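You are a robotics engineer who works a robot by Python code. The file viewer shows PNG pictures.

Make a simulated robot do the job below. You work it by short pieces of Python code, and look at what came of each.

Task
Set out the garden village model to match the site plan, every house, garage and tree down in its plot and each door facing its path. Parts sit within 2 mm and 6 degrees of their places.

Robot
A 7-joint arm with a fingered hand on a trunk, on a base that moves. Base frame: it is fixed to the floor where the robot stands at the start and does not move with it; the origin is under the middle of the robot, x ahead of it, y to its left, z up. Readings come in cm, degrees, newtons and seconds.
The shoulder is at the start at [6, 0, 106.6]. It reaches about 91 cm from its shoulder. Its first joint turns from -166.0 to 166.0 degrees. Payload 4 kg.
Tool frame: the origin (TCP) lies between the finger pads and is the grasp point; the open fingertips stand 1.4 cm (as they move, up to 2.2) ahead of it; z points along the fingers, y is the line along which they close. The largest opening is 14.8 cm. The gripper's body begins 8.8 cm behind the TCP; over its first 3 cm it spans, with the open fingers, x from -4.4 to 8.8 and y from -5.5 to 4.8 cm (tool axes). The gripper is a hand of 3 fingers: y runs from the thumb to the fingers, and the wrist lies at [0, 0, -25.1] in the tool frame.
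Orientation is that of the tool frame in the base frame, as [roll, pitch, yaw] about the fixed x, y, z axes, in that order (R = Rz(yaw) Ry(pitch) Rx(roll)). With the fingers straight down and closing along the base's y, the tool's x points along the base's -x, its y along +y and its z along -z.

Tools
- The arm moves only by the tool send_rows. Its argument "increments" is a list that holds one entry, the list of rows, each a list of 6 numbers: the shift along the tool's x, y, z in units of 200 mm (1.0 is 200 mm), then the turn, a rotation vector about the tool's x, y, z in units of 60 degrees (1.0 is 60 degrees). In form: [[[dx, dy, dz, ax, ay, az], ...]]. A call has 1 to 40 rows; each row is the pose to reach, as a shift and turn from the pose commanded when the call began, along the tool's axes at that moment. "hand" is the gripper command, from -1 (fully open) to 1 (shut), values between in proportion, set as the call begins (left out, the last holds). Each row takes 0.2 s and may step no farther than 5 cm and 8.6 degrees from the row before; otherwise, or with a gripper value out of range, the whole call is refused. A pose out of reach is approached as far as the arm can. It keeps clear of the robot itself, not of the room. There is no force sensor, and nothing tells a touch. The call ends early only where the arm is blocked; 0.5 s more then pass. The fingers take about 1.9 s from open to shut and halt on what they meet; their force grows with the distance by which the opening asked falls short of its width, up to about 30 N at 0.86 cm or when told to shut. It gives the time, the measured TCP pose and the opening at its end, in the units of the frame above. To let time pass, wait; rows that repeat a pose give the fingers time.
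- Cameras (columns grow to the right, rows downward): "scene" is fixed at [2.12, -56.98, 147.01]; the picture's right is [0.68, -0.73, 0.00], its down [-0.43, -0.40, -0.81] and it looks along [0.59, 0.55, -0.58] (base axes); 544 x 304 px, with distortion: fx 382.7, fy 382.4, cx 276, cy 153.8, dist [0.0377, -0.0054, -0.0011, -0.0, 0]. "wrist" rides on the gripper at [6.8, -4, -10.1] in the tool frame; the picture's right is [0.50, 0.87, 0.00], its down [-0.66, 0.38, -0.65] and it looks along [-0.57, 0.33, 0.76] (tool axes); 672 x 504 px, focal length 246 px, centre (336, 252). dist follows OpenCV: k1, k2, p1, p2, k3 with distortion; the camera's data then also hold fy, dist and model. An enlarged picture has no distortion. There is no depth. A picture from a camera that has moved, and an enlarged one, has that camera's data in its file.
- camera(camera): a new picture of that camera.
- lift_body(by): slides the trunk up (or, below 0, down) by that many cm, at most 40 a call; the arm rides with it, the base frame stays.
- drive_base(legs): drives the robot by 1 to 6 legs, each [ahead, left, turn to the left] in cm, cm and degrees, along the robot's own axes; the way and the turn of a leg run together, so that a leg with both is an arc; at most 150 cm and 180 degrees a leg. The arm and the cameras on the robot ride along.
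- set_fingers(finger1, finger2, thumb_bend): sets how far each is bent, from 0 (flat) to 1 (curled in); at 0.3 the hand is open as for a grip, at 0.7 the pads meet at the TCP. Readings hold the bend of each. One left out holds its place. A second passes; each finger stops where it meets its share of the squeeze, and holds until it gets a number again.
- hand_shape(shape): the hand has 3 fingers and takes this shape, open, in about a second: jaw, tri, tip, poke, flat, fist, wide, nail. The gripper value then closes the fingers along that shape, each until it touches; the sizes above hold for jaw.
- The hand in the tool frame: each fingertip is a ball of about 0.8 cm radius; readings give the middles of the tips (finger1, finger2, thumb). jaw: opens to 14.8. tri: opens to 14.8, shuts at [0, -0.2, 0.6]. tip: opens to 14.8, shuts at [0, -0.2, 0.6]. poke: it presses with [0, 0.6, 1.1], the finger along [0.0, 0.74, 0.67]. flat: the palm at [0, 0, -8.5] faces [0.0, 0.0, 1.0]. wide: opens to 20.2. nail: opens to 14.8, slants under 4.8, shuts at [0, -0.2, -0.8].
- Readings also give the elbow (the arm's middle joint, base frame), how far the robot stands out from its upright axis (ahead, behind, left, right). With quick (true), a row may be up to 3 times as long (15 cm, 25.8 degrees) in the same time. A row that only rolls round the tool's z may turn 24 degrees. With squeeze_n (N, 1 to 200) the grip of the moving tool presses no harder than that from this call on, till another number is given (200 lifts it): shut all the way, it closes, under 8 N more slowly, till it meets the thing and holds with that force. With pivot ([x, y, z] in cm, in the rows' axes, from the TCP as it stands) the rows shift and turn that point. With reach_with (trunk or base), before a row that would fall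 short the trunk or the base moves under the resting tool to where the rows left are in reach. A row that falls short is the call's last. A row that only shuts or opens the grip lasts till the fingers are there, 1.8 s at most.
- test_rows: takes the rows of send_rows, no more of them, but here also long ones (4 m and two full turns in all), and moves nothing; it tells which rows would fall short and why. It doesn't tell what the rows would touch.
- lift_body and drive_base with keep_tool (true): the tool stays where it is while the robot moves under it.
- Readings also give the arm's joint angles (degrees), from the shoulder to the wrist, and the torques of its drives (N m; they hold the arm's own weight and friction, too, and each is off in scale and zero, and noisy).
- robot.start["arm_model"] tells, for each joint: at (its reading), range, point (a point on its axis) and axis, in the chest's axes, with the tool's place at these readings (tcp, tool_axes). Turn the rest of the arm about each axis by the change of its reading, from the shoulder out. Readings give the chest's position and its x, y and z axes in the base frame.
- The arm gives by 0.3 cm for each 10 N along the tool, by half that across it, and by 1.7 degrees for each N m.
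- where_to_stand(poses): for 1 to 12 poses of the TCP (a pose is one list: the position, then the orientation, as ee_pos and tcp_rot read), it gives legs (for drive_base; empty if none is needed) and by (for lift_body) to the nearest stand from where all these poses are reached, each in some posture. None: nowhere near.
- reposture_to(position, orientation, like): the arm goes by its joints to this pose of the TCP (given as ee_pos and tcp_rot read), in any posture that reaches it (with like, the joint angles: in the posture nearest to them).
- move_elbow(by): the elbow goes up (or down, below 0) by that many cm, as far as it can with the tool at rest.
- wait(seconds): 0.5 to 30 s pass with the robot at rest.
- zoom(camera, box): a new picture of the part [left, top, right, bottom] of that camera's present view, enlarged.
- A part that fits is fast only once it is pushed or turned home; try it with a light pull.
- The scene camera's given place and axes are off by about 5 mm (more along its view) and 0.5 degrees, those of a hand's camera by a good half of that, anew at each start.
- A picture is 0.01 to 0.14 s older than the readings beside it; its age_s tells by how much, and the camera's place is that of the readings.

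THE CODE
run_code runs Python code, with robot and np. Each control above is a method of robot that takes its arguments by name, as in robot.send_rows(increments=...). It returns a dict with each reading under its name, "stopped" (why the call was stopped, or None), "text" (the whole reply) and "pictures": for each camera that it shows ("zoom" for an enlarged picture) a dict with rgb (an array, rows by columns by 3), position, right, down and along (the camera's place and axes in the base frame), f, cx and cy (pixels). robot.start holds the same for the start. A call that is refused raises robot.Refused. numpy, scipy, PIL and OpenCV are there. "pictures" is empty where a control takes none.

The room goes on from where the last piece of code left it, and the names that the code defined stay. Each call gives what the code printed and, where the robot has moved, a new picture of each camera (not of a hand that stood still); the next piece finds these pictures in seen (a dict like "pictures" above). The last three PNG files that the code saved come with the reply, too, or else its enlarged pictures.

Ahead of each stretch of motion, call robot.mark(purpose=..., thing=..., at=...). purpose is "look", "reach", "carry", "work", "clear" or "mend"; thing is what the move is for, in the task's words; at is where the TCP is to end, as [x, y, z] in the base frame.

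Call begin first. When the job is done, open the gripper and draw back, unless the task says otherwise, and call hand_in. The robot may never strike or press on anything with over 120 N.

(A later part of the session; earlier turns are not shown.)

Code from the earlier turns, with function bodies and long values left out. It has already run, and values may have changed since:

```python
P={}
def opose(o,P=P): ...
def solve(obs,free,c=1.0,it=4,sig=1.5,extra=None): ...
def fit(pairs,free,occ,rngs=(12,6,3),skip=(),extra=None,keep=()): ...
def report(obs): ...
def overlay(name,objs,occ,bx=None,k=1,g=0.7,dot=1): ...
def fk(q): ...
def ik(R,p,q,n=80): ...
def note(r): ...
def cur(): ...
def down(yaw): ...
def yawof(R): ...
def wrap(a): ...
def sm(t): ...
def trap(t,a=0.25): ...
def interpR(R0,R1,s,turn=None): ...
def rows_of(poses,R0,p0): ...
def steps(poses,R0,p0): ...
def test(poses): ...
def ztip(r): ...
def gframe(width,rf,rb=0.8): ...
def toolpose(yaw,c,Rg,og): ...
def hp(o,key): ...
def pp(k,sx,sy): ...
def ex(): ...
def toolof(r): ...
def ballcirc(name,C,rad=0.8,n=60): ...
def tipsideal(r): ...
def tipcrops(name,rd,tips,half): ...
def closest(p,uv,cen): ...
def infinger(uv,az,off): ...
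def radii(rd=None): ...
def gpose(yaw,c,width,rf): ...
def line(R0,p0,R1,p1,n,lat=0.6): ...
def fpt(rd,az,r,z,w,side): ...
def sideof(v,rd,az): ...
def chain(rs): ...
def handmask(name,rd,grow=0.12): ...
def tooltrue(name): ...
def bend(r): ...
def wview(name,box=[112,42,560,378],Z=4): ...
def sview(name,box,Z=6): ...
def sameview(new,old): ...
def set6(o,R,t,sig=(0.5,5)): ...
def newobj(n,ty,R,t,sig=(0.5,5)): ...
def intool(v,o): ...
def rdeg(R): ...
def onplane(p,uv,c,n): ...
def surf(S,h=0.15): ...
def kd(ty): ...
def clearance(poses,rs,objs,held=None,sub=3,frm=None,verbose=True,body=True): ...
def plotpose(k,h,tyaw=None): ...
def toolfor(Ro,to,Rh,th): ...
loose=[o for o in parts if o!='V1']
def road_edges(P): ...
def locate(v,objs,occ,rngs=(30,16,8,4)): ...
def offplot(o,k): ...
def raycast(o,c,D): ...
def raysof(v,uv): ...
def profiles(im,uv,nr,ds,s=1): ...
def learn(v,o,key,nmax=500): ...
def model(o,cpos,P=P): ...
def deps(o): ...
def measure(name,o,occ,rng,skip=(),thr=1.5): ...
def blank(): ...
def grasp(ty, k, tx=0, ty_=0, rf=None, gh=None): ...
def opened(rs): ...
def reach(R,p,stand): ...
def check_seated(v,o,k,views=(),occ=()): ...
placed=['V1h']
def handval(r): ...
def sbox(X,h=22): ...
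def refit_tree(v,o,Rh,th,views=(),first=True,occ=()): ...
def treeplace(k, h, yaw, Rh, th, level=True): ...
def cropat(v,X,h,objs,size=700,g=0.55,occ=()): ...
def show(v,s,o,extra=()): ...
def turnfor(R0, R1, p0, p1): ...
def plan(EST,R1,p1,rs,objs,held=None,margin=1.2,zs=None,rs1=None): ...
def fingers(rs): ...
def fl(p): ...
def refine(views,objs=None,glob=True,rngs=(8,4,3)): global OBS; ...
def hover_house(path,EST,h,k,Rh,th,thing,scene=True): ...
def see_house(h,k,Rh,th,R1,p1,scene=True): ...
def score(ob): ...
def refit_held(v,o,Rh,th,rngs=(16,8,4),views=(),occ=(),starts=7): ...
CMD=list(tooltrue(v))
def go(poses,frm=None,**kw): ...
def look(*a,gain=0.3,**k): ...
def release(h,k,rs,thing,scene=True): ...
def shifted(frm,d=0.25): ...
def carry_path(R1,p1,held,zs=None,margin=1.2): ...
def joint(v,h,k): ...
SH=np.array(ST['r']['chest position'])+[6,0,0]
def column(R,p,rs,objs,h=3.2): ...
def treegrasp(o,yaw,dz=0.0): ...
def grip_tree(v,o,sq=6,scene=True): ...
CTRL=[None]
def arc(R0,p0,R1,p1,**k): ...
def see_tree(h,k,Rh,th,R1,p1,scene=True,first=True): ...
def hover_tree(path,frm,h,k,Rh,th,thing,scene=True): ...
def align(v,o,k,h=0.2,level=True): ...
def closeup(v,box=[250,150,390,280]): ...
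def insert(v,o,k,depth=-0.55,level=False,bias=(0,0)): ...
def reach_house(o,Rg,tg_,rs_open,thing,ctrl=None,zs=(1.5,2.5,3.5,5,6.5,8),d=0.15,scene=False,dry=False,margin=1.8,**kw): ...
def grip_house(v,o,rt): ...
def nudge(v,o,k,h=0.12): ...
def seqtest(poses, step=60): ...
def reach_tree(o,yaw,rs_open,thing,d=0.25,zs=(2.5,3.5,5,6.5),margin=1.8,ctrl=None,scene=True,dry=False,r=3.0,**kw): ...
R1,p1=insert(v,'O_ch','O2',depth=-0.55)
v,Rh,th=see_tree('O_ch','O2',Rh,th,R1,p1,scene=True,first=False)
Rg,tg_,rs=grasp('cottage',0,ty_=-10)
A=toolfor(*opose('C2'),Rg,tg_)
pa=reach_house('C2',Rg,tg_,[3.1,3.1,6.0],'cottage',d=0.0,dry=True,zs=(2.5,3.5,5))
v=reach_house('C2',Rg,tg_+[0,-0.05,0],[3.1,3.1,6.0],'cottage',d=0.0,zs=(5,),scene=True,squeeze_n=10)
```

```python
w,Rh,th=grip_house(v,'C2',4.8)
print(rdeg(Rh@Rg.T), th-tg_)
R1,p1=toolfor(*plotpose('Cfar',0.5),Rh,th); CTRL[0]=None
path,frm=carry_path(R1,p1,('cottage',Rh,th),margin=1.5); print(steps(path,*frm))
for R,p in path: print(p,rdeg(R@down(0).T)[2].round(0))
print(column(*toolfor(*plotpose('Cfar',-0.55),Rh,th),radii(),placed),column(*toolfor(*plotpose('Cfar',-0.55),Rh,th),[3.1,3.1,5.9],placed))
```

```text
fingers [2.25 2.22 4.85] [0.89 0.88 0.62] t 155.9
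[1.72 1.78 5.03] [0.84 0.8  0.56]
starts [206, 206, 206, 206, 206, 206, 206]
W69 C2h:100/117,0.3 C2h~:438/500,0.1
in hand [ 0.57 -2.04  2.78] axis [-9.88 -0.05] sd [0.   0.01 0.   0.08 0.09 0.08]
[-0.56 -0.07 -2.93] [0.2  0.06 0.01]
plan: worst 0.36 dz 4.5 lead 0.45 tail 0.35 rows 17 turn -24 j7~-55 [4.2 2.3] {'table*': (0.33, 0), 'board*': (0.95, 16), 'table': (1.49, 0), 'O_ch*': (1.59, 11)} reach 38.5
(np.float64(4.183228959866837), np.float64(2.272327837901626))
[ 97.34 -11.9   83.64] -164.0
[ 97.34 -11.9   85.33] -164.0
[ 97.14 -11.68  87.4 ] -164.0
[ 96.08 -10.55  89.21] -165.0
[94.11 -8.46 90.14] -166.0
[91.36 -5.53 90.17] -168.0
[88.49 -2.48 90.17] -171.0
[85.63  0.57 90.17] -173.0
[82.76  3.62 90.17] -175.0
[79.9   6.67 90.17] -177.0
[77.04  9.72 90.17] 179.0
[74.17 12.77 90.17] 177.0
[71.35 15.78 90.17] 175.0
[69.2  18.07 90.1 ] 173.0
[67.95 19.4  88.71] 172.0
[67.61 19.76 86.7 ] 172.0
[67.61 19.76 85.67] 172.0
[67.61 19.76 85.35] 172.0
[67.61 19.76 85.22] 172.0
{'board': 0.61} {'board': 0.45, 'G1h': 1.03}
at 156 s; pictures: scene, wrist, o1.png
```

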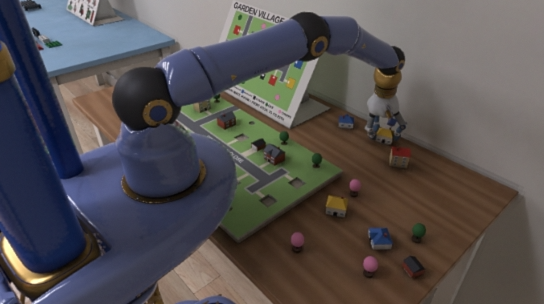

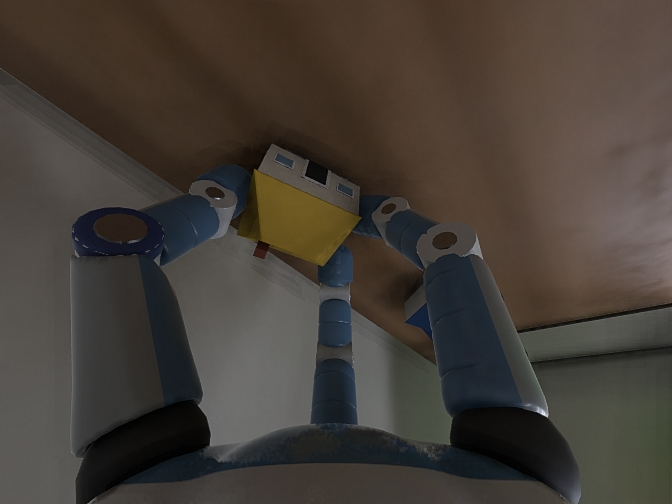

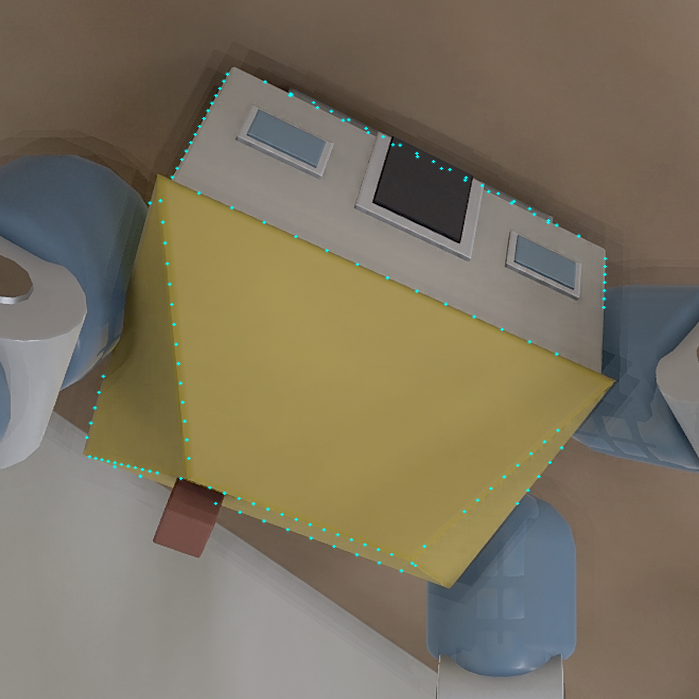

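```python
print(test(path))
v,Rh,th=hover_house(path,frm,'C2h','Cfar',Rh,th,'cottage',scene=True)
```

```text
every row is in reach
fingertips at the last pose, as now bent (base frame): [[66.5, 20.8, 83.9], [69.3, 20.5, 84.5], [67.0, 14.8, 84.4]]
rows 19 stopped None q [-41.7, 40.2, -10.8, 121.1, 3.0, 11.9, -51.4] chest z 115.52 t 160.5
[1.51 1.66 4.91]
W70 pl_Cfar:6/10,0.2 pl_K1:7/7,1.0 rim:15/17,0.2 pl_road:94/104,0.2
view corr [-0.14 -0.1  -0.04  0.09 -0.04 -0.13] sd [0.01 0.01 0.01 0.02 0.04 0.02]
true-cmd [ 0.05  0.01 -0.05] [ 0.1   0.26 -0.05]
tool err [ 0.05  0.01 -0.05] [ 0.1   0.26 -0.05]
starts [177, 177, 172, 80, 37, 37, 29]
W70 C2h:90/100,0.2 C2h~:361/500,0.2
in hand [ 0.48 -1.99  2.8 ] axis [-11.52  -0.36] sd [0.01 0.01 0.01 0.1  0.09 0.09]
off (array([0.13, 0.06, 0.43]), array([ 0.44,  1.92, -2.47]))
S70 C2h:66/77,0.3
at 161 s; pictures: scene, wrist, o1.png
```

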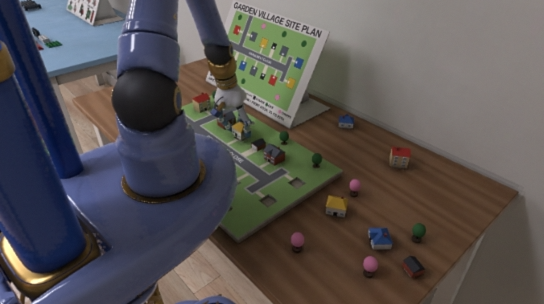

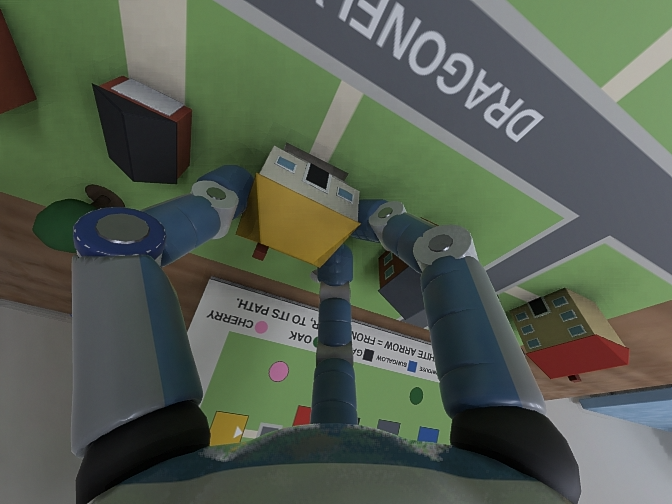

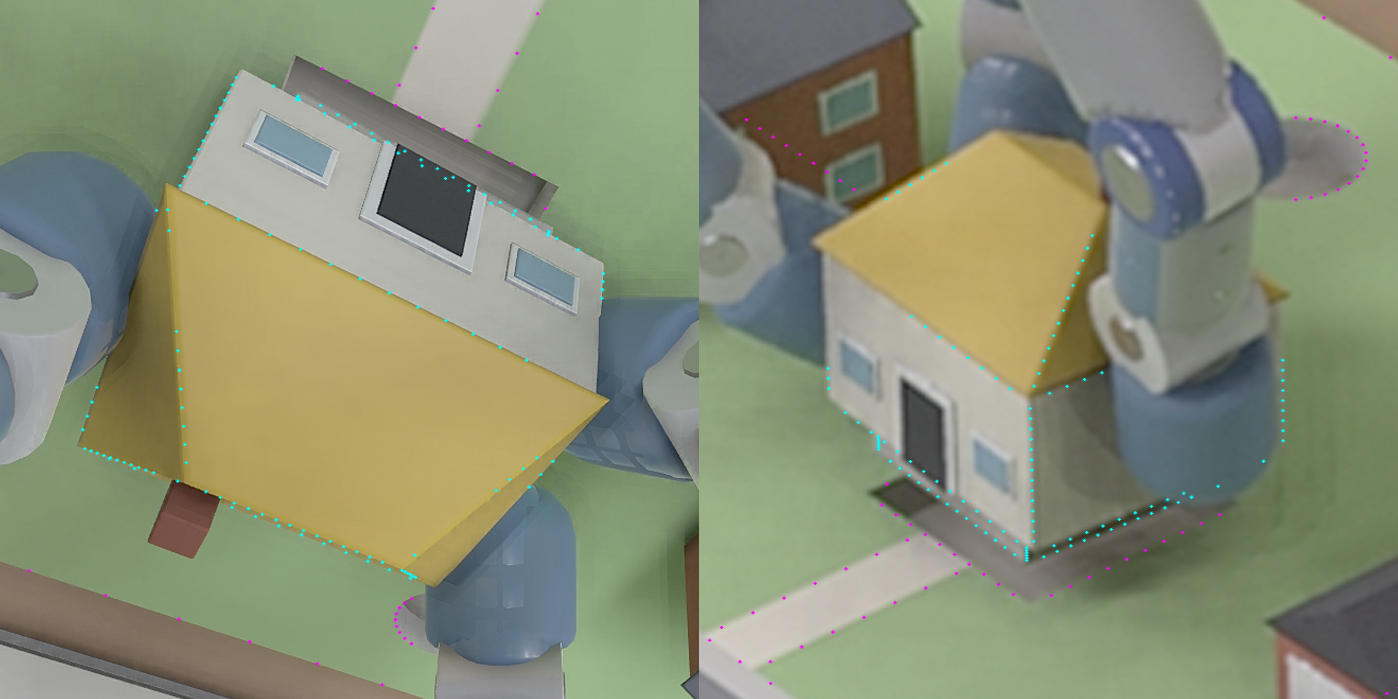

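```python
R1,p1=align(v,'C2h','Cfar',h=0.2); print(radii())
v,Rh,th=see_house('C2h','Cfar',Rh,th,R1,p1,scene=True)
```

```text
rows 4 stopped None q [-45.2, 40.4, -13.3, 123.2, 1.8, 8.5, -50.8] chest z 115.52 t 161.8
[1.51 1.66 4.91]
W71 pl_Cfar:6/10,0.0 pl_K1:13/13,0.6 rim:16/18,0.1 pl_road:89/99,0.1
view corr [-0.15 -0.01 -0.02 -0.06 -0.05 -0.06] sd [0.01 0.01 0.01 0.02 0.04 0.02]
true-cmd [-0.   -0.05  0.01] [-0.23 -0.18 -0.13]
tool err [-0.04 -0.06  0.05] [-0.3  -0.36 -0.09]
starts [174, 174, 174, 174, 174, 174, 163]
W71 C2h:88/97,0.2 C2h~:359/500,0.2
in hand [ 0.48 -1.99  2.8 ] axis [-11.52  -0.35] sd [0.01 0.01 0.01 0.1  0.09 0.09]
off (array([-0.01, -0.08,  0.26]), array([-0.28, -0.38, -0.08]))
S71 C2h:69/80,0.8
at 162 s; pictures: scene, wrist, o1.png
```

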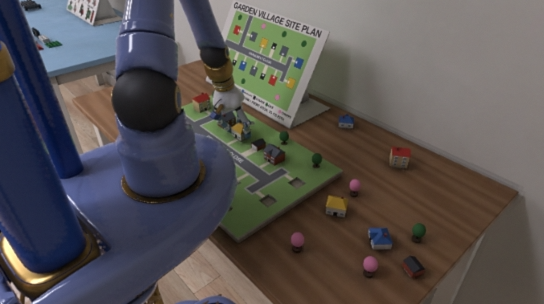

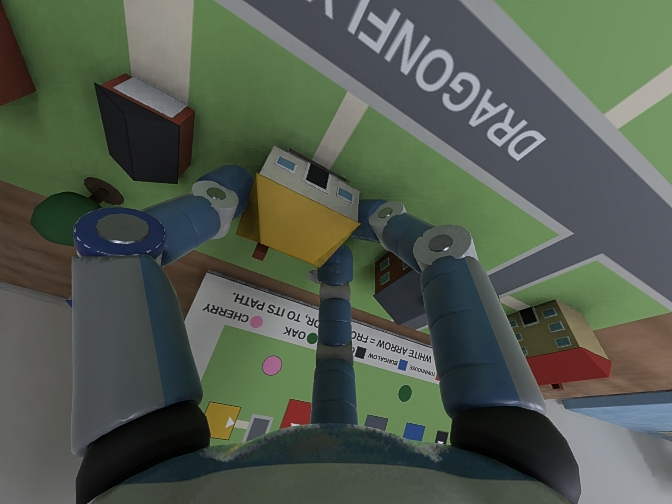

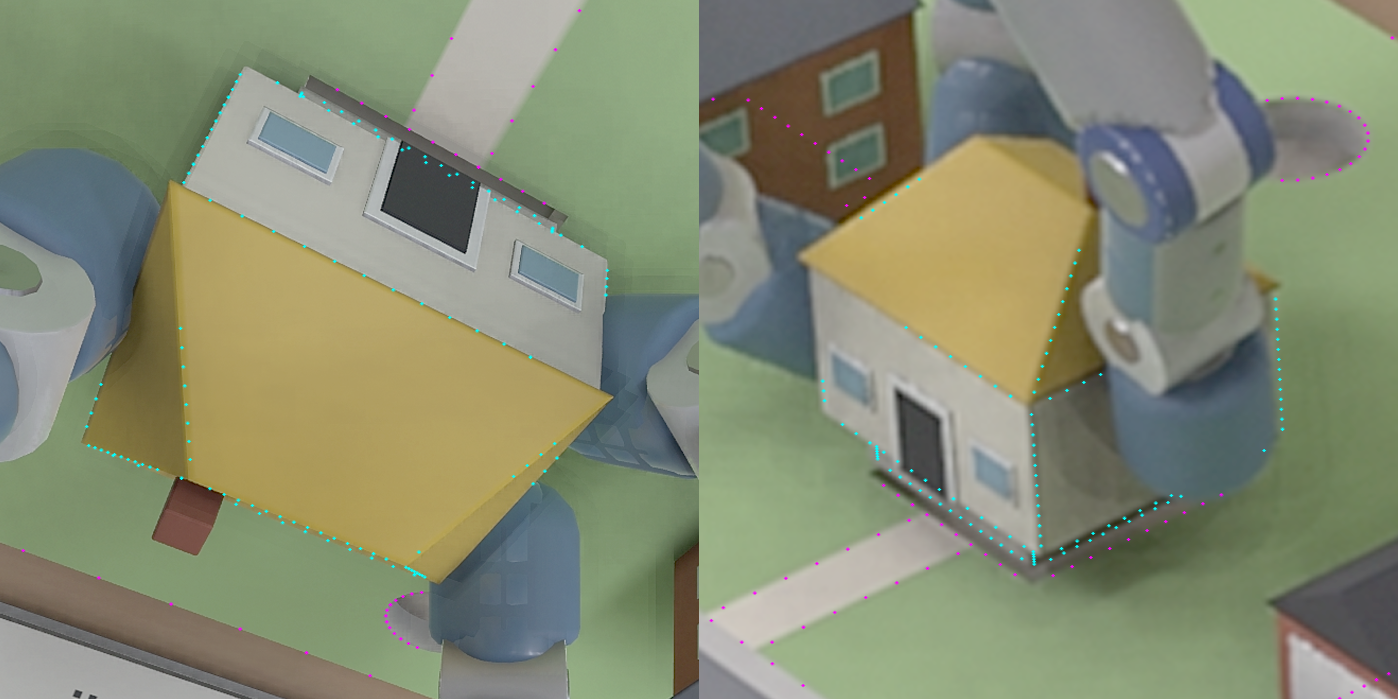

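```python
R1,p1=insert(v,'C2h','Cfar',depth=-0.55)
v,Rh,th=see_house('C2h','Cfar',Rh,th,R1,p1,scene=True)
for k,ty,tx in ((180,-6,0),(180,-5,0),(180,-8,0),(90,0,0),(270,0,0)):
    Rg,tg_,rs=grasp('bung',k,ty_=ty,tx=tx); A=toolfor(*opose('B2'),Rg,tg_); B=toolfor(*plotpose('Bnear',-0.55),Rg,tg_)
    ro=[3.1,3.1,rs[2]+0.9]
    print(k,ty,rs,rdeg(A[0]@down(0).T).round(0),column(*A,ro,loose+placed),round(reach(*A,SH),1),'|',column(*B,ro,placed+['C2h']),round(reach(*B,SH),1))
```

```text
rows 4 stopped None q [-45.4, 41.7, -13.1, 122.7, 1.9, 7.7, -50.5] chest z 115.52 t 163.0
W72 pl_K1:15/15,0.5 rim:12/12,0.1 pl_road:84/94,0.1
view corr [-0.12 -0.04 -0.05  0.06 -0.07 -0.05] sd [0.01 0.01 0.01 0.02 0.04 0.02]
true-cmd [-0.05  0.05  0.07] [-0.23 -0.14 -0.1 ]
tool err [-0.05  0.09  0.06] [-0.06 -0.01 -0.01]
starts [178, 178, 178, 178, 178, 178, 176]
W72 C2h:87/98,0.2 C2h~:371/500,0.2
in hand [ 0.45 -2.02  2.8 ] axis [-10.94  -0.19] sd [0.01 0.01 0.01 0.1  0.09 0.08]
off (array([-0.03,  0.06, -0.47]), array([-0.51, -0.99,  0.04]))
S72 C2h:70/80,0.4
180 -6 [1.7  1.7  5.05] [   8.    2. -148.] {'B2': 0.54} 63.1 | {'board': 0.24, 'V1h': 0.92, 'G3h': 1.09} 36.7
180 -5 [1.7  1.7  5.05] [   6.    2. -148.] {'B2': 0.54} 63.5 | {'board': 0.29, 'V1h': 0.91, 'G3h': 1.08} 36.9
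180 -8 [1.7  1.7  5.05] [  10.    3. -148.] {'B2': 0.54} 62.4 | {'board': 0.14, 'V1h': 0.93, 'G3h': 1.1} 36.3
90 0 [1.7  1.7  4.45] [  0.   0. 122.] {'B2': 0.45, 'wall': 1.5} 68.0 | {'board': 0.54} 37.3
270 0 [1.7  1.7  4.45] [  0.   0. -58.] {'B2': 0.41, 'wall': 0.77} 65.0 | {'board': 0.54} 35.3
at 163 s; pictures: scene, wrist, o1.png
```

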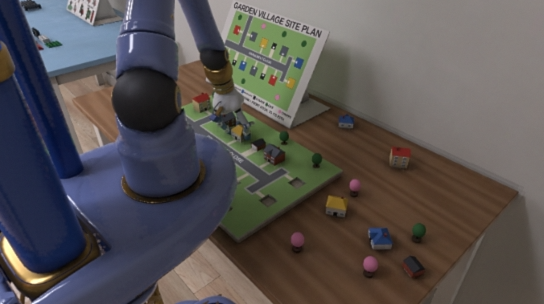

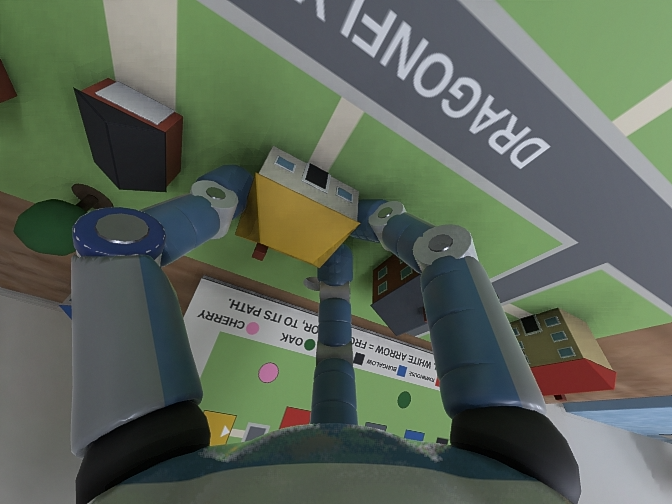

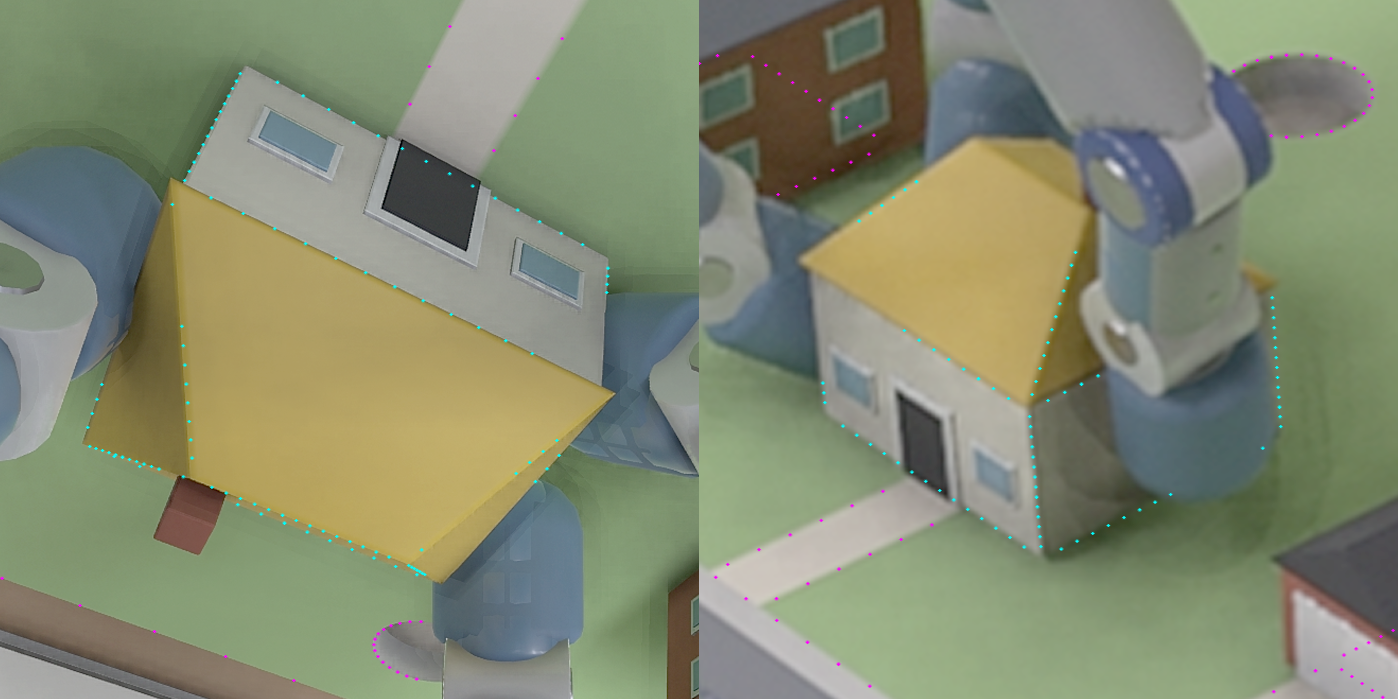

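```python
v=release('C2h','Cfar',[3.2,3.2,5.9],'cottage'); print(radii())
Rg,tg_,rs=grasp('bung',180,ty_=-4); A=toolfor(*opose('B2'),Rg,tg_); B=toolfor(*plotpose('Bnear',-0.55),Rg,tg_); print(reach(*A,SH))
print(robot.test_rows(increments=[rows_of(seqtest([A,(B[0],B[1]+[0,0,7]),B]),*cur())])['text'])
for d in (0,0.1,0.2,0.3): print(d,column(*shifted(tuple(CMD),d),radii(),placed,h=5),column(*shifted(tuple(CMD),d),[3.2,3.2,6],placed,h=5))
print(P['d_bung'])
```

```text
fingers [2.41 2.59 5.98] [0.47 0.56 0.61] t 164.3
W73 pl_K1:15/15,0.5 rim:15/15,0.1 pl_road:81/89,0.2
view corr [-0.12 -0.05 -0.05  0.06 -0.08 -0.05] sd [0.01 0.01 0.01 0.03 0.04 0.02]
true-cmd [-0.03  0.06  0.01] [-0.11 -0.1  -0.07]
starts [223, 223, 223, 223]
W73 C2h:128/151,0.2 C2h~:393/500,0.3
in hand [ 0.45 -2.14  2.86] axis [-11.88  -0.62] sd [0.01 0.   0.   0.08 0.08 0.08]
SEATED? Cfar (array([-0.02, -0.04, -0.58]), array([-0.02, -0.04,  0.11]))
[2.41 2.59 5.98]
63.869730100343794
every row is in reach
fingertips at the last pose, as now bent (base frame): [[51.3, 31.3, 83.2], [55.7, 31.1, 83.4], [52.8, 24.0, 83.2]]
0 {'C2h': 0.14, 'board': 0.44, 'G1h': 1.03} {'board': 0.33, 'C2h': 0.59, 'G1h': 1.01}
0.1 {'C2h': 0.24, 'board': 0.44, 'G1h': 1.12} {'board': 0.33, 'C2h': 0.49, 'G1h': 1.11}
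0.2 {'C2h': 0.33, 'board': 0.44, 'G1h': 1.22} {'board': 0.32, 'C2h': 0.4, 'G1h': 1.2}
0.3 {'C2h': 0.28, 'board': 0.44, 'G1h': 1.32} {'C2h': 0.3, 'board': 0.32, 'G1h': 1.3, 'V3h': 1.53}
[1.99 2.29 2.29 3.79 0.8  0.11 1.68 0.6 ]
at 164 s; pictures: scene, wrist, o1.png
```

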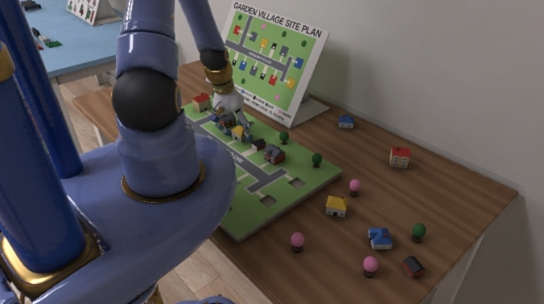

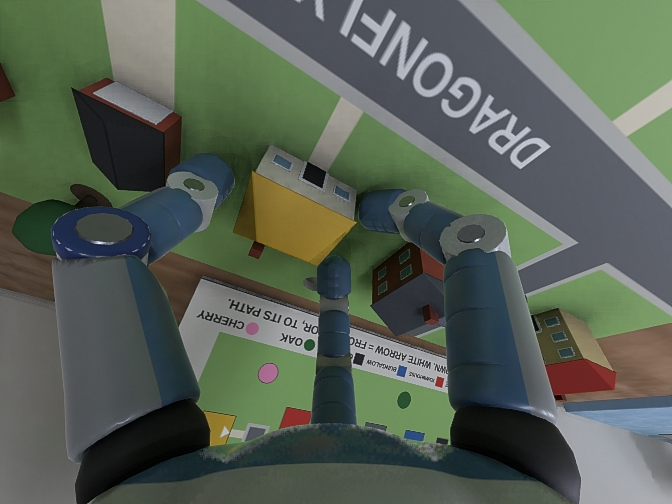

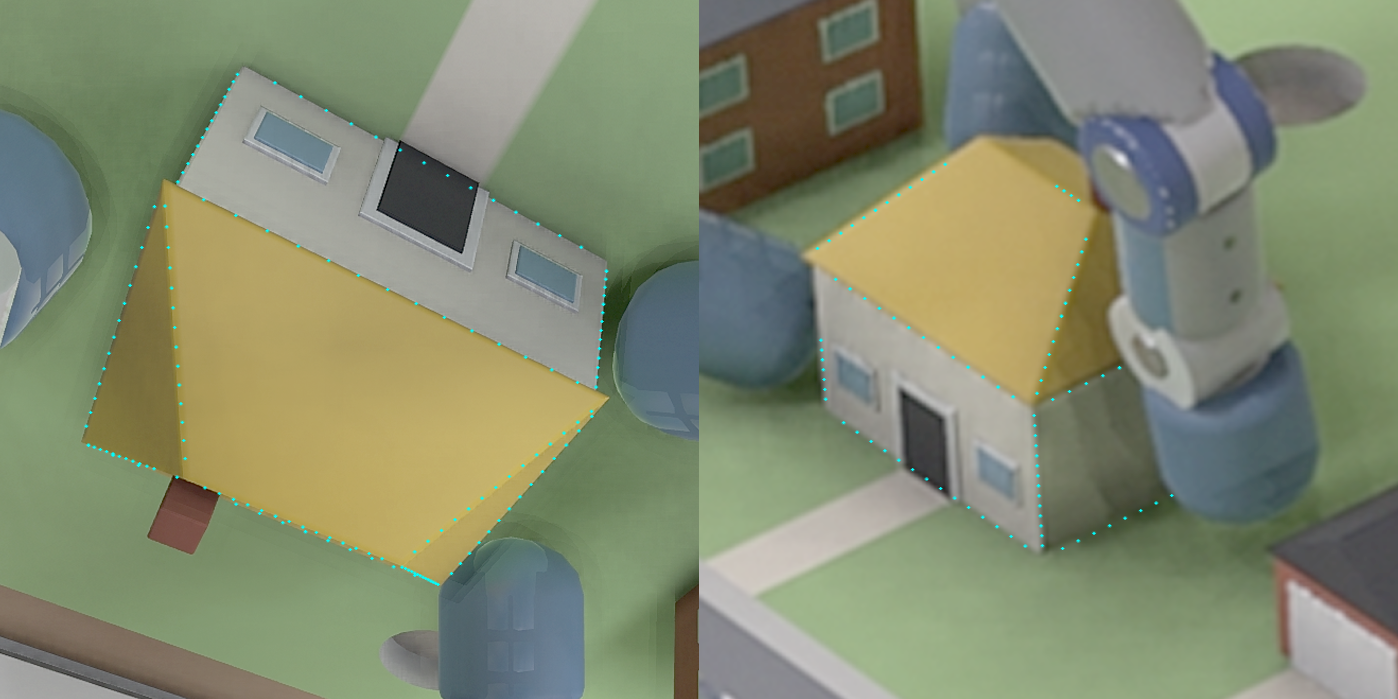

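```python
pa=reach_house('B2',Rg,tg_,[3.1,3.1,6.0],'bungalow',d=0.17,dry=True,zs=(3.5,5,6.5),ctrl=[(76,1)])
print(test(pa))
for R,p in pa: print(p,round(reach(R,p,SH),1))
print(clearance(pa,[3.1,3.1,6],[],frm=tuple(CMD),verbose=False))
```

```text
plan: worst 0.08 dz 5 lead 0.45 tail 0.35 rows 15 turn 37 j7~-115 [4.1 4.3] {'C2h': (0.39, 0), 'board': (0.78, 0), 'G1h': (1.31, 0), 'B2': (1.31, 14), 'V3h': (1.83, 0)} reach 63.6
clear {'C2h': (0.47, 0), 'B2': (0.54, 17), 'board': (0.63, 0), 'table': (0.89, 17), 'G1h': (1.15, 0), 'V3h': (1.89, 0)}
(np.float64(4.140635605055151), np.float64(4.3331609214071705)) [ 1.9  1.9  0.8  0.   0.   0.   0.   0.   0.   0.  -0.4 -1.7 -2.  -1.3 -0.9 -0.6 -0.2]
every row is in reach
fingertips at the last pose, as now bent (base frame): [[93.6, 1.5, 81.8], [97.3, 3.9, 82.1], [99.2, -3.5, 81.9]]
[67.32 20.02 85.04] 37.9
[67.33 19.99 86.95] 37.7
[67.73 19.14 88.83] 37.4
[68.76 17.14 89.61] 37.3
[70.6  14.12 89.61] 37.8
[73.12 10.83 89.61] 39.4
[76.07  7.93 89.61] 42.0
[79.42  5.51 89.61] 45.4
[83.13  3.65 89.61] 49.4
[87.07  2.4  89.61] 53.7
[91.02  1.74 89.61] 58.0
[93.92  1.56 89.22] 61.2
[95.52  1.56 87.51] 63.1
[95.87  1.57 85.55] 63.6
[95.87  1.57 84.24] 63.7
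[95.87  1.57 83.3 ] 63.8
[95.87  1.57 82.74] 63.8
[95.87  1.57 82.55] 63.9
{'board': (0.63, 0), 'table': (0.89, 17)}
at 164 s; pictures: scene, wrist
```

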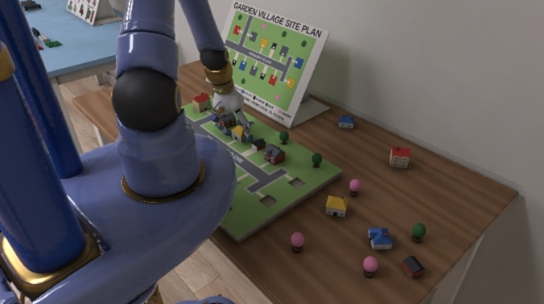

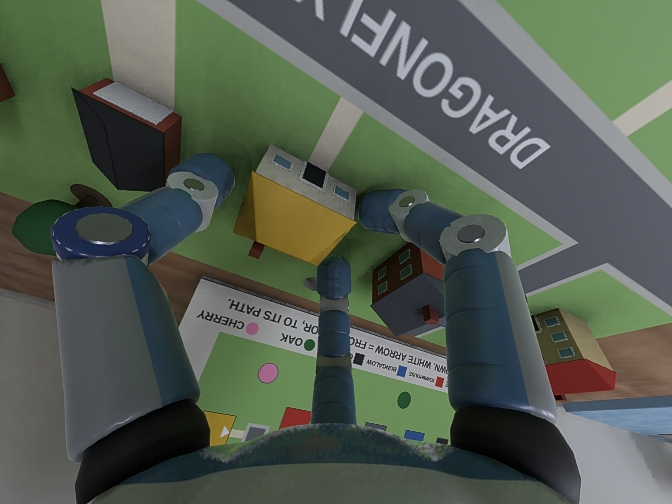

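```python
v=reach_house('B2',Rg,tg_,[3.1,3.1,6.0],'bungalow',d=0.17,zs=(5,),ctrl=[(76,1)],scene=True)
```

```text
plan: worst 0.08 dz 5 lead 0.45 tail 0.35 rows 15 turn 37 j7~-115 [4.1 4.3] {'C2h': (0.39, 0), 'board': (0.78, 0), 'G1h': (1.31, 0), 'B2': (1.31, 14), 'V3h': (1.83, 0)} reach 63.6
clear {'C2h': (0.47, 0), 'B2': (0.54, 17), 'board': (0.63, 0), 'table': (0.89, 17), 'G1h': (1.15, 0), 'V3h': (1.89, 0)}
(np.float64(4.140635605055151), np.float64(4.3331609214071705)) [ 1.9  1.9  0.8  0.   0.   0.   0.   0.   0.   0.  -0.4 -1.7 -2.  -1.3 -0.9 -0.6 -0.2]
rows 18 stopped None q [3.3, 76.1, 11.1, 43.7, -9.8, 57.3, -118.0] chest z 115.35 t 168.2
[3.07 3.21 5.98]
W74 rim:1/1,0.6 B2:147/157,0.3
view corr [ 0.02 -0.02 -0.05 -0.09  0.02  0.01] sd [0.02 0.02 0.02 0.09 0.1  0.07]
true-cmd [ 0.13 -0.01 -0.06] [ 0.34 -0.09  0.13]
part off [ 0.11  0.07 -0.08]
at 168 s; pictures: scene, wrist, o1.png
```

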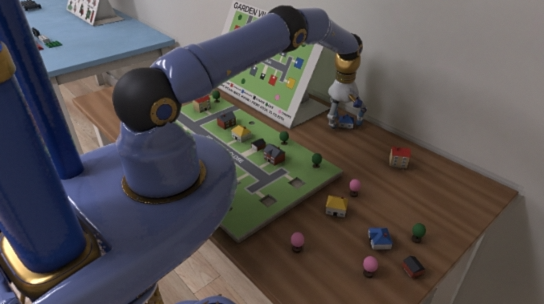

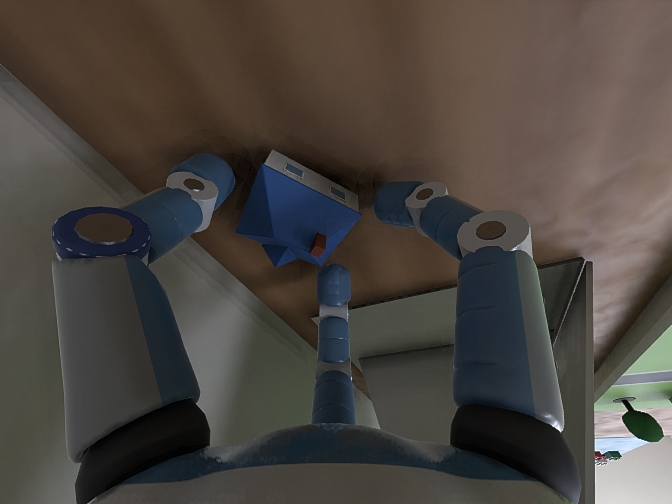

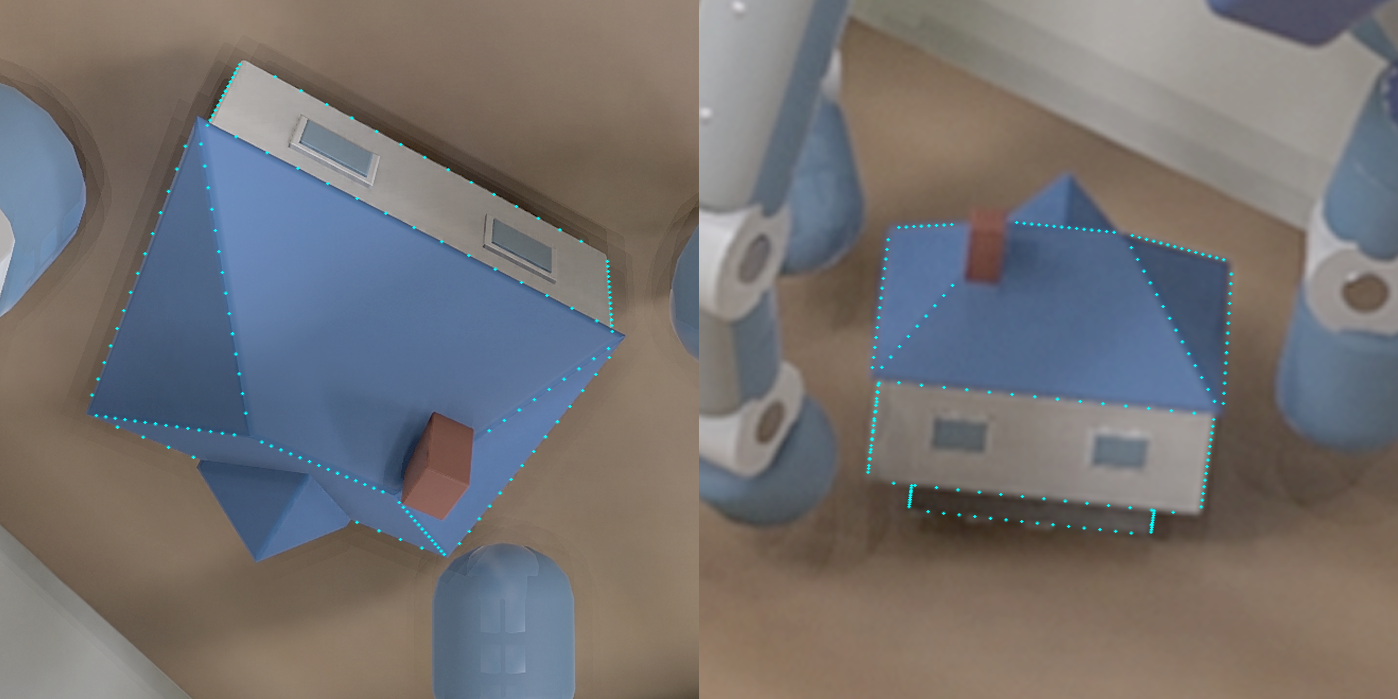

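```python
w,Rh,th=grip_house(v,'B2',4.75)
print(rdeg(Rh@Rg.T), th-tg_)
R1,p1=toolfor(*plotpose('Bnear',0.5),Rh,th); CTRL[0]=[(76,2)]
path,frm=carry_path(R1,p1,('bung',Rh,th),margin=1.5); CTRL[0]=None; print(steps(path,*frm))
for R,p in path: print(p,rdeg(R@down(0).T)[2].round(0))
print(column(*toolfor(*plotpose('Bnear',-0.55),Rh,th),radii(),placed),column(*toolfor(*plotpose('Bnear',-0.55),Rh,th),[3.1,3.1,5.9],placed)); print(test(path))
```

```text
fingers [2.19 2.22 4.85] [0.92 0.9  0.69] t 169.5
[1.53 1.79 4.97] [0.84 0.91 0.53]
starts [221, 221, 221, 221, 221, 221, 189]
W75 B2h:116/120,0.3 B2h~:441/500,0.2
in hand [ 0.39 -2.05  2.3 ] axis [-4.44  0.52] sd [0.   0.01 0.01 0.07 0.1  0.08]
[ 0.27  0.46 -3.42] [ 0.27  0.05 -0.13]
plan: worst 0.31 dz 6 lead 0.45 tail 0.35 rows 20 turn -40 j7~-26 [4.2 3.2] {'table*': (0.36, 0), 'board*': (0.95, 19), 'table': (1.21, 0), 'V1h': (1.65, 19), 'board': (1.79, 19), 'G3h': (1.85, 19)} reach 36.8
(np.float64(4.18589404093757), np.float64(3.1881056957165046))
[95.91  1.57 83.13] -148.0
[95.91  1.57 84.65] -148.0
[95.88  1.57 86.65] -148.0
[94.94  1.6  88.69] -149.0
[92.68  1.82 90.33] -151.0
[89.15  2.49 91.15] -153.0
[85.15  3.74 91.18] -156.0
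[81.32  5.41 91.18] -160.0
[77.65  7.43 91.18] -163.0
[74.15  9.72 91.18] -166.0
[70.8  12.24 91.18] -169.0
[67.6  14.93 91.18] -172.0
[64.54 17.78 91.18] -176.0
[61.59 20.75 91.18] -179.0
[58.75 23.82 91.18] 178.0
[56.19 26.77 91.09] 175.0
[54.49 28.8  89.86] 173.0
[53.66 29.83 87.86] 172.0
[53.56 29.95 86.  ] 172.0
[53.56 29.95 85.18] 172.0
[53.56 29.95 84.86] 172.0
[53.56 29.95 84.73] 172.0
{'board': 0.29, 'G3h': 1.05, 'V1h': 1.33} {'board': 0.25, 'G3h': 0.77, 'V1h': 0.82}
every row is in reach
fingertips at the last pose, as now bent (base frame): [[52.4, 31.2, 83.8], [55.2, 30.8, 83.9], [52.9, 25.1, 84.1]]
at 170 s; pictures: scene, wrist, o1.png
```

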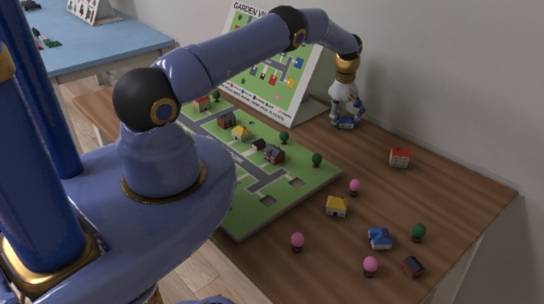

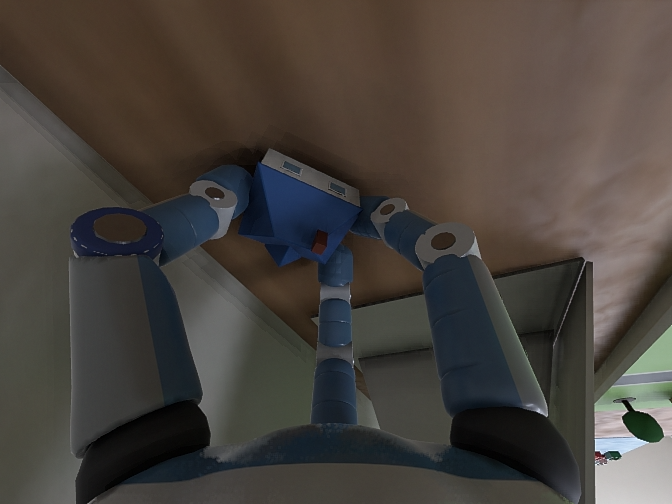

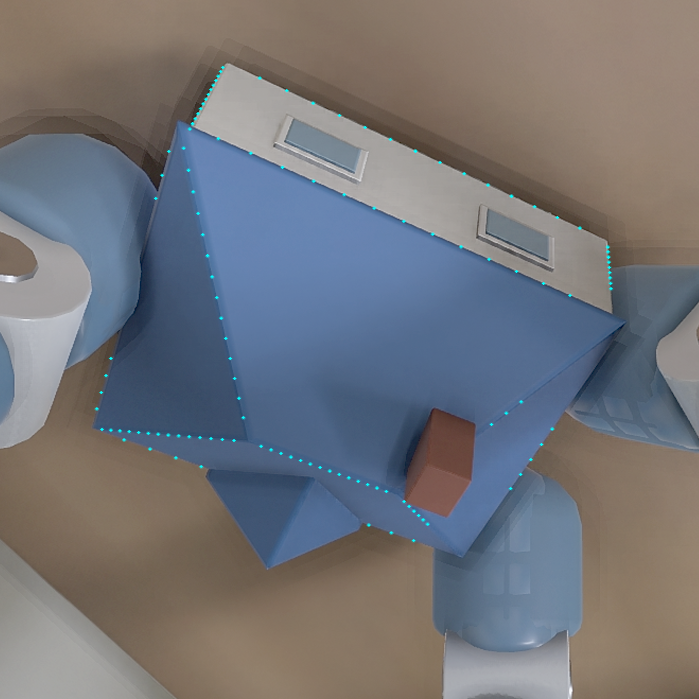

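```python
v,Rh,th=hover_house(path,frm,'B2h','Bnear',Rh,th,'bungalow',scene=False)
```

```text
rows 22 stopped None q [-61.7, 38.7, -6.8, 124.9, 2.5, 14.2, -28.0] chest z 115.41 t 174.7
[1.53 1.88 4.94]
W76 pl_Bnear:10/10,0.1 pl_K2:24/32,0.1 rim:15/15,0.1 pl_road:66/71,0.1
view corr [-0.02  0.06 -0.03  0.12 -0.01 -0.07] sd [0.01 0.01 0.01 0.02 0.03 0.02]
true-cmd [ 0.05  0.03 -0.08] [0.1  0.14 0.06]
tool err [ 0.05  0.03 -0.08] [0.1  0.14 0.06]
starts [194, 194, 194, 194, 139, 92, 61]
W76 B2h:109/114,0.2 B2h~:360/500,0.2
in hand [ 0.32 -1.98  2.27] axis [-4.16  1.17] sd [0.01 0.01 0.01 0.08 0.11 0.09]
off (array([0.11, 0.1 , 0.44]), array([-0.57, -0.1 , -0.76]))
at 175 s; pictures: scene, wrist, o1.png
```

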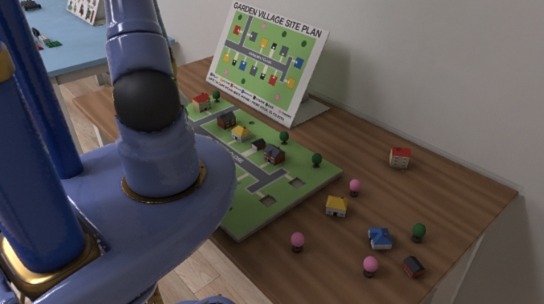

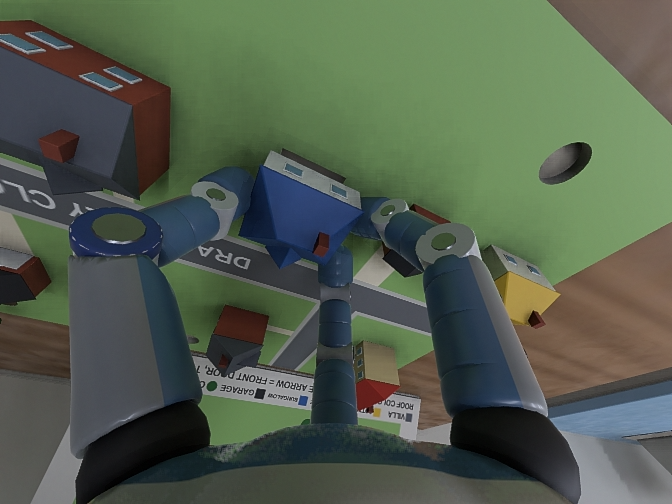

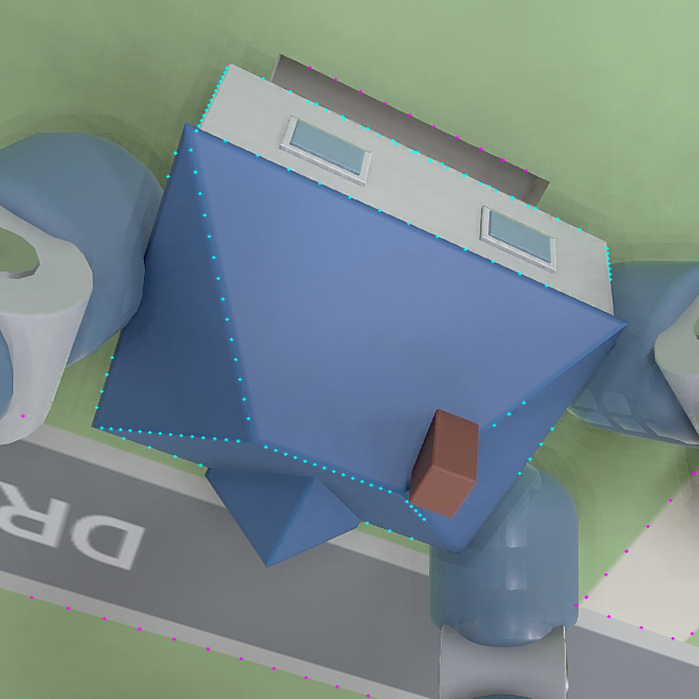

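```python
R1,p1=align(v,'B2h','Bnear',h=0.2); print(radii())
v,Rh,th=see_house('B2h','Bnear',Rh,th,R1,p1,scene=False)
```

```text
rows 4 stopped None q [-60.8, 38.7, -6.0, 125.8, 2.4, 12.6, -28.6] chest z 115.41 t 175.8
[1.53 1.88 4.94]
W77 pl_K2:25/32,0.1 rim:16/16,0.1 pl_road:69/74,0.1
view corr [-0.07 -0.09  0.    0.01 -0.08  0.12] sd [0.01 0.01 0.01 0.02 0.04 0.02]
true-cmd [ 0.    0.01 -0.02] [ 0.19  0.01 -0.2 ]
tool err [-0.03 -0.02  0.03] [ 0.12 -0.08 -0.25]
starts [193, 193, 193, 193, 193, 193, 192]
W77 B2h:108/114,0.3 B2h~:360/500,0.2
in hand [ 0.33 -1.98  2.27] axis [-4.18  1.19] sd [0.01 0.01 0.01 0.08 0.11 0.09]
off (array([-0.04, -0.01,  0.23]), array([ 0.11, -0.05, -0.25]))
at 176 s; pictures: scene, wrist, o1.png
```

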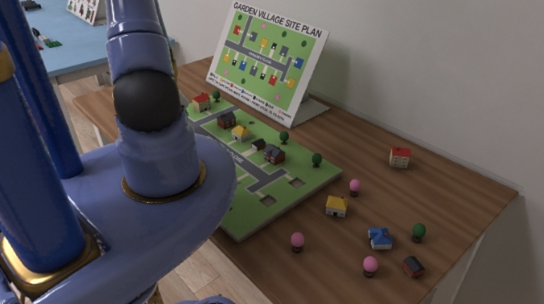

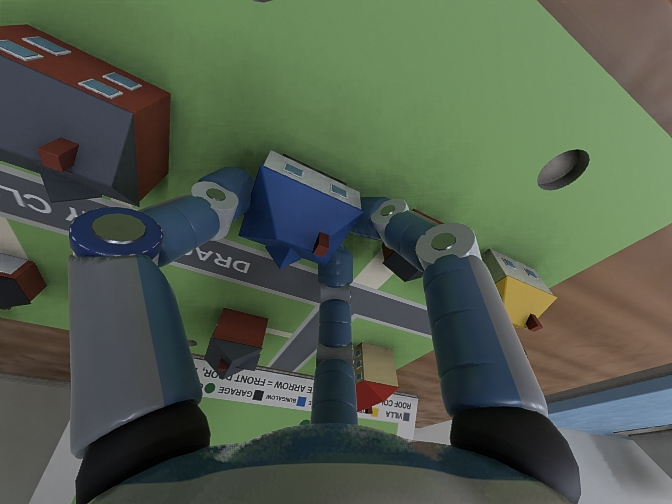

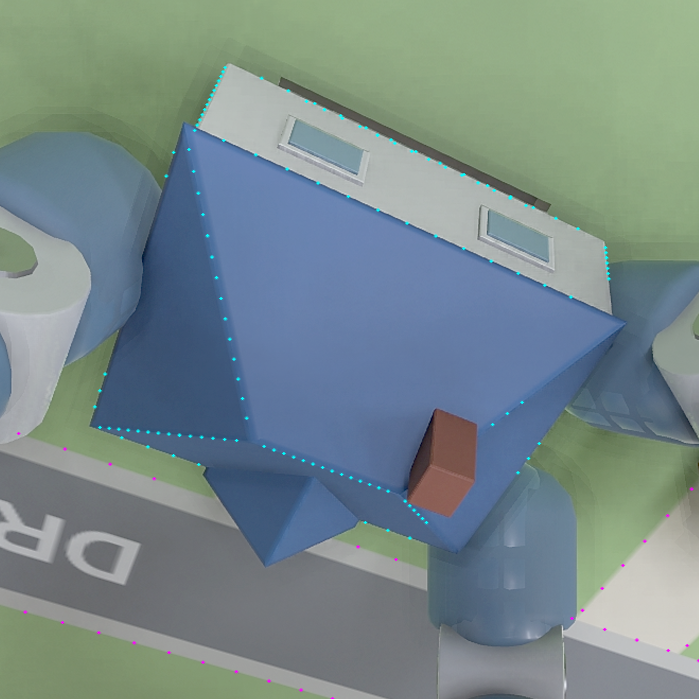

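```python
R1,p1=insert(v,'B2h','Bnear',depth=-0.55,bias=(-0.01,0))
v,Rh,th=see_house('B2h','Bnear',Rh,th,R1,p1,scene=False)
for k in (0,90,180,270):
    Rg,tg_,rs=grasp('bung',k); A=toolfor(*opose('B1'),Rg,tg_); B=toolfor(*plotpose('Bend',-0.55),Rg,tg_)
    ro=[3.1,3.1,rs[2]+0.9]
    print(k,rs,rdeg(A[0]@down(0).T).round(0),rdeg(B[0]@down(0).T).round(0),column(*A,ro,loose+placed),round(reach(*A,SH),1),'|',column(*B,ro,placed+['B2h']),round(reach(*B,SH),1))
```

```text
rows 4 stopped None q [-60.6, 39.8, -5.8, 125.5, 2.4, 11.9, -28.7] chest z 115.42 t 176.9
W78 pl_K2:23/32,0.2 rim:14/14,0.1 pl_road:54/58,0.1
view corr [-0.1  -0.09  0.01 -0.02 -0.01  0.11] sd [0.01 0.01 0.01 0.03 0.05 0.03]
true-cmd [ 0.03 -0.04  0.12] [ 0.09  0.06 -0.13]
tool err [ 0.03 -0.05  0.14] [-0.04  0.05  0.01]
starts [194, 193, 193, 193, 193, 193, 193]
W78 B2h:110/116,0.2 B2h~:358/500,0.2
in hand [ 0.32 -1.98  2.27] axis [-4.12  1.19] sd [0.01 0.01 0.01 0.08 0.11 0.09]
off (array([ 0.02, -0.05, -0.41]), array([ 0.05, -0.07, -0.25]))
0 [1.7  1.7  5.05] [  0.   0. 135.] [ 0.  0. 85.] {'B1': 0.54} 45.8 | {'board': 0.54} 35.3
90 [1.7  1.7  4.45] [  -0.   -0. -135.] [  0.   0. 175.] {'B1': 0.45} 44.1 | {'board': 0.54} 33.0
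180 [1.7  1.7  5.05] [  0.   0. -45.] [ -0.  -0. -95.] {'B1': 0.54, 'G2': 0.94, 'K_b': 1.36} 46.1 | {'board': 0.54} 31.3
270 [1.7  1.7  4.45] [ 0.  0. 45.] [ 0.  0. -5.] {'B1': 0.41, 'G2': 1.32} 47.7 | {'board': 0.54} 33.6
at 177 s; pictures: scene, wrist, o1.png
```

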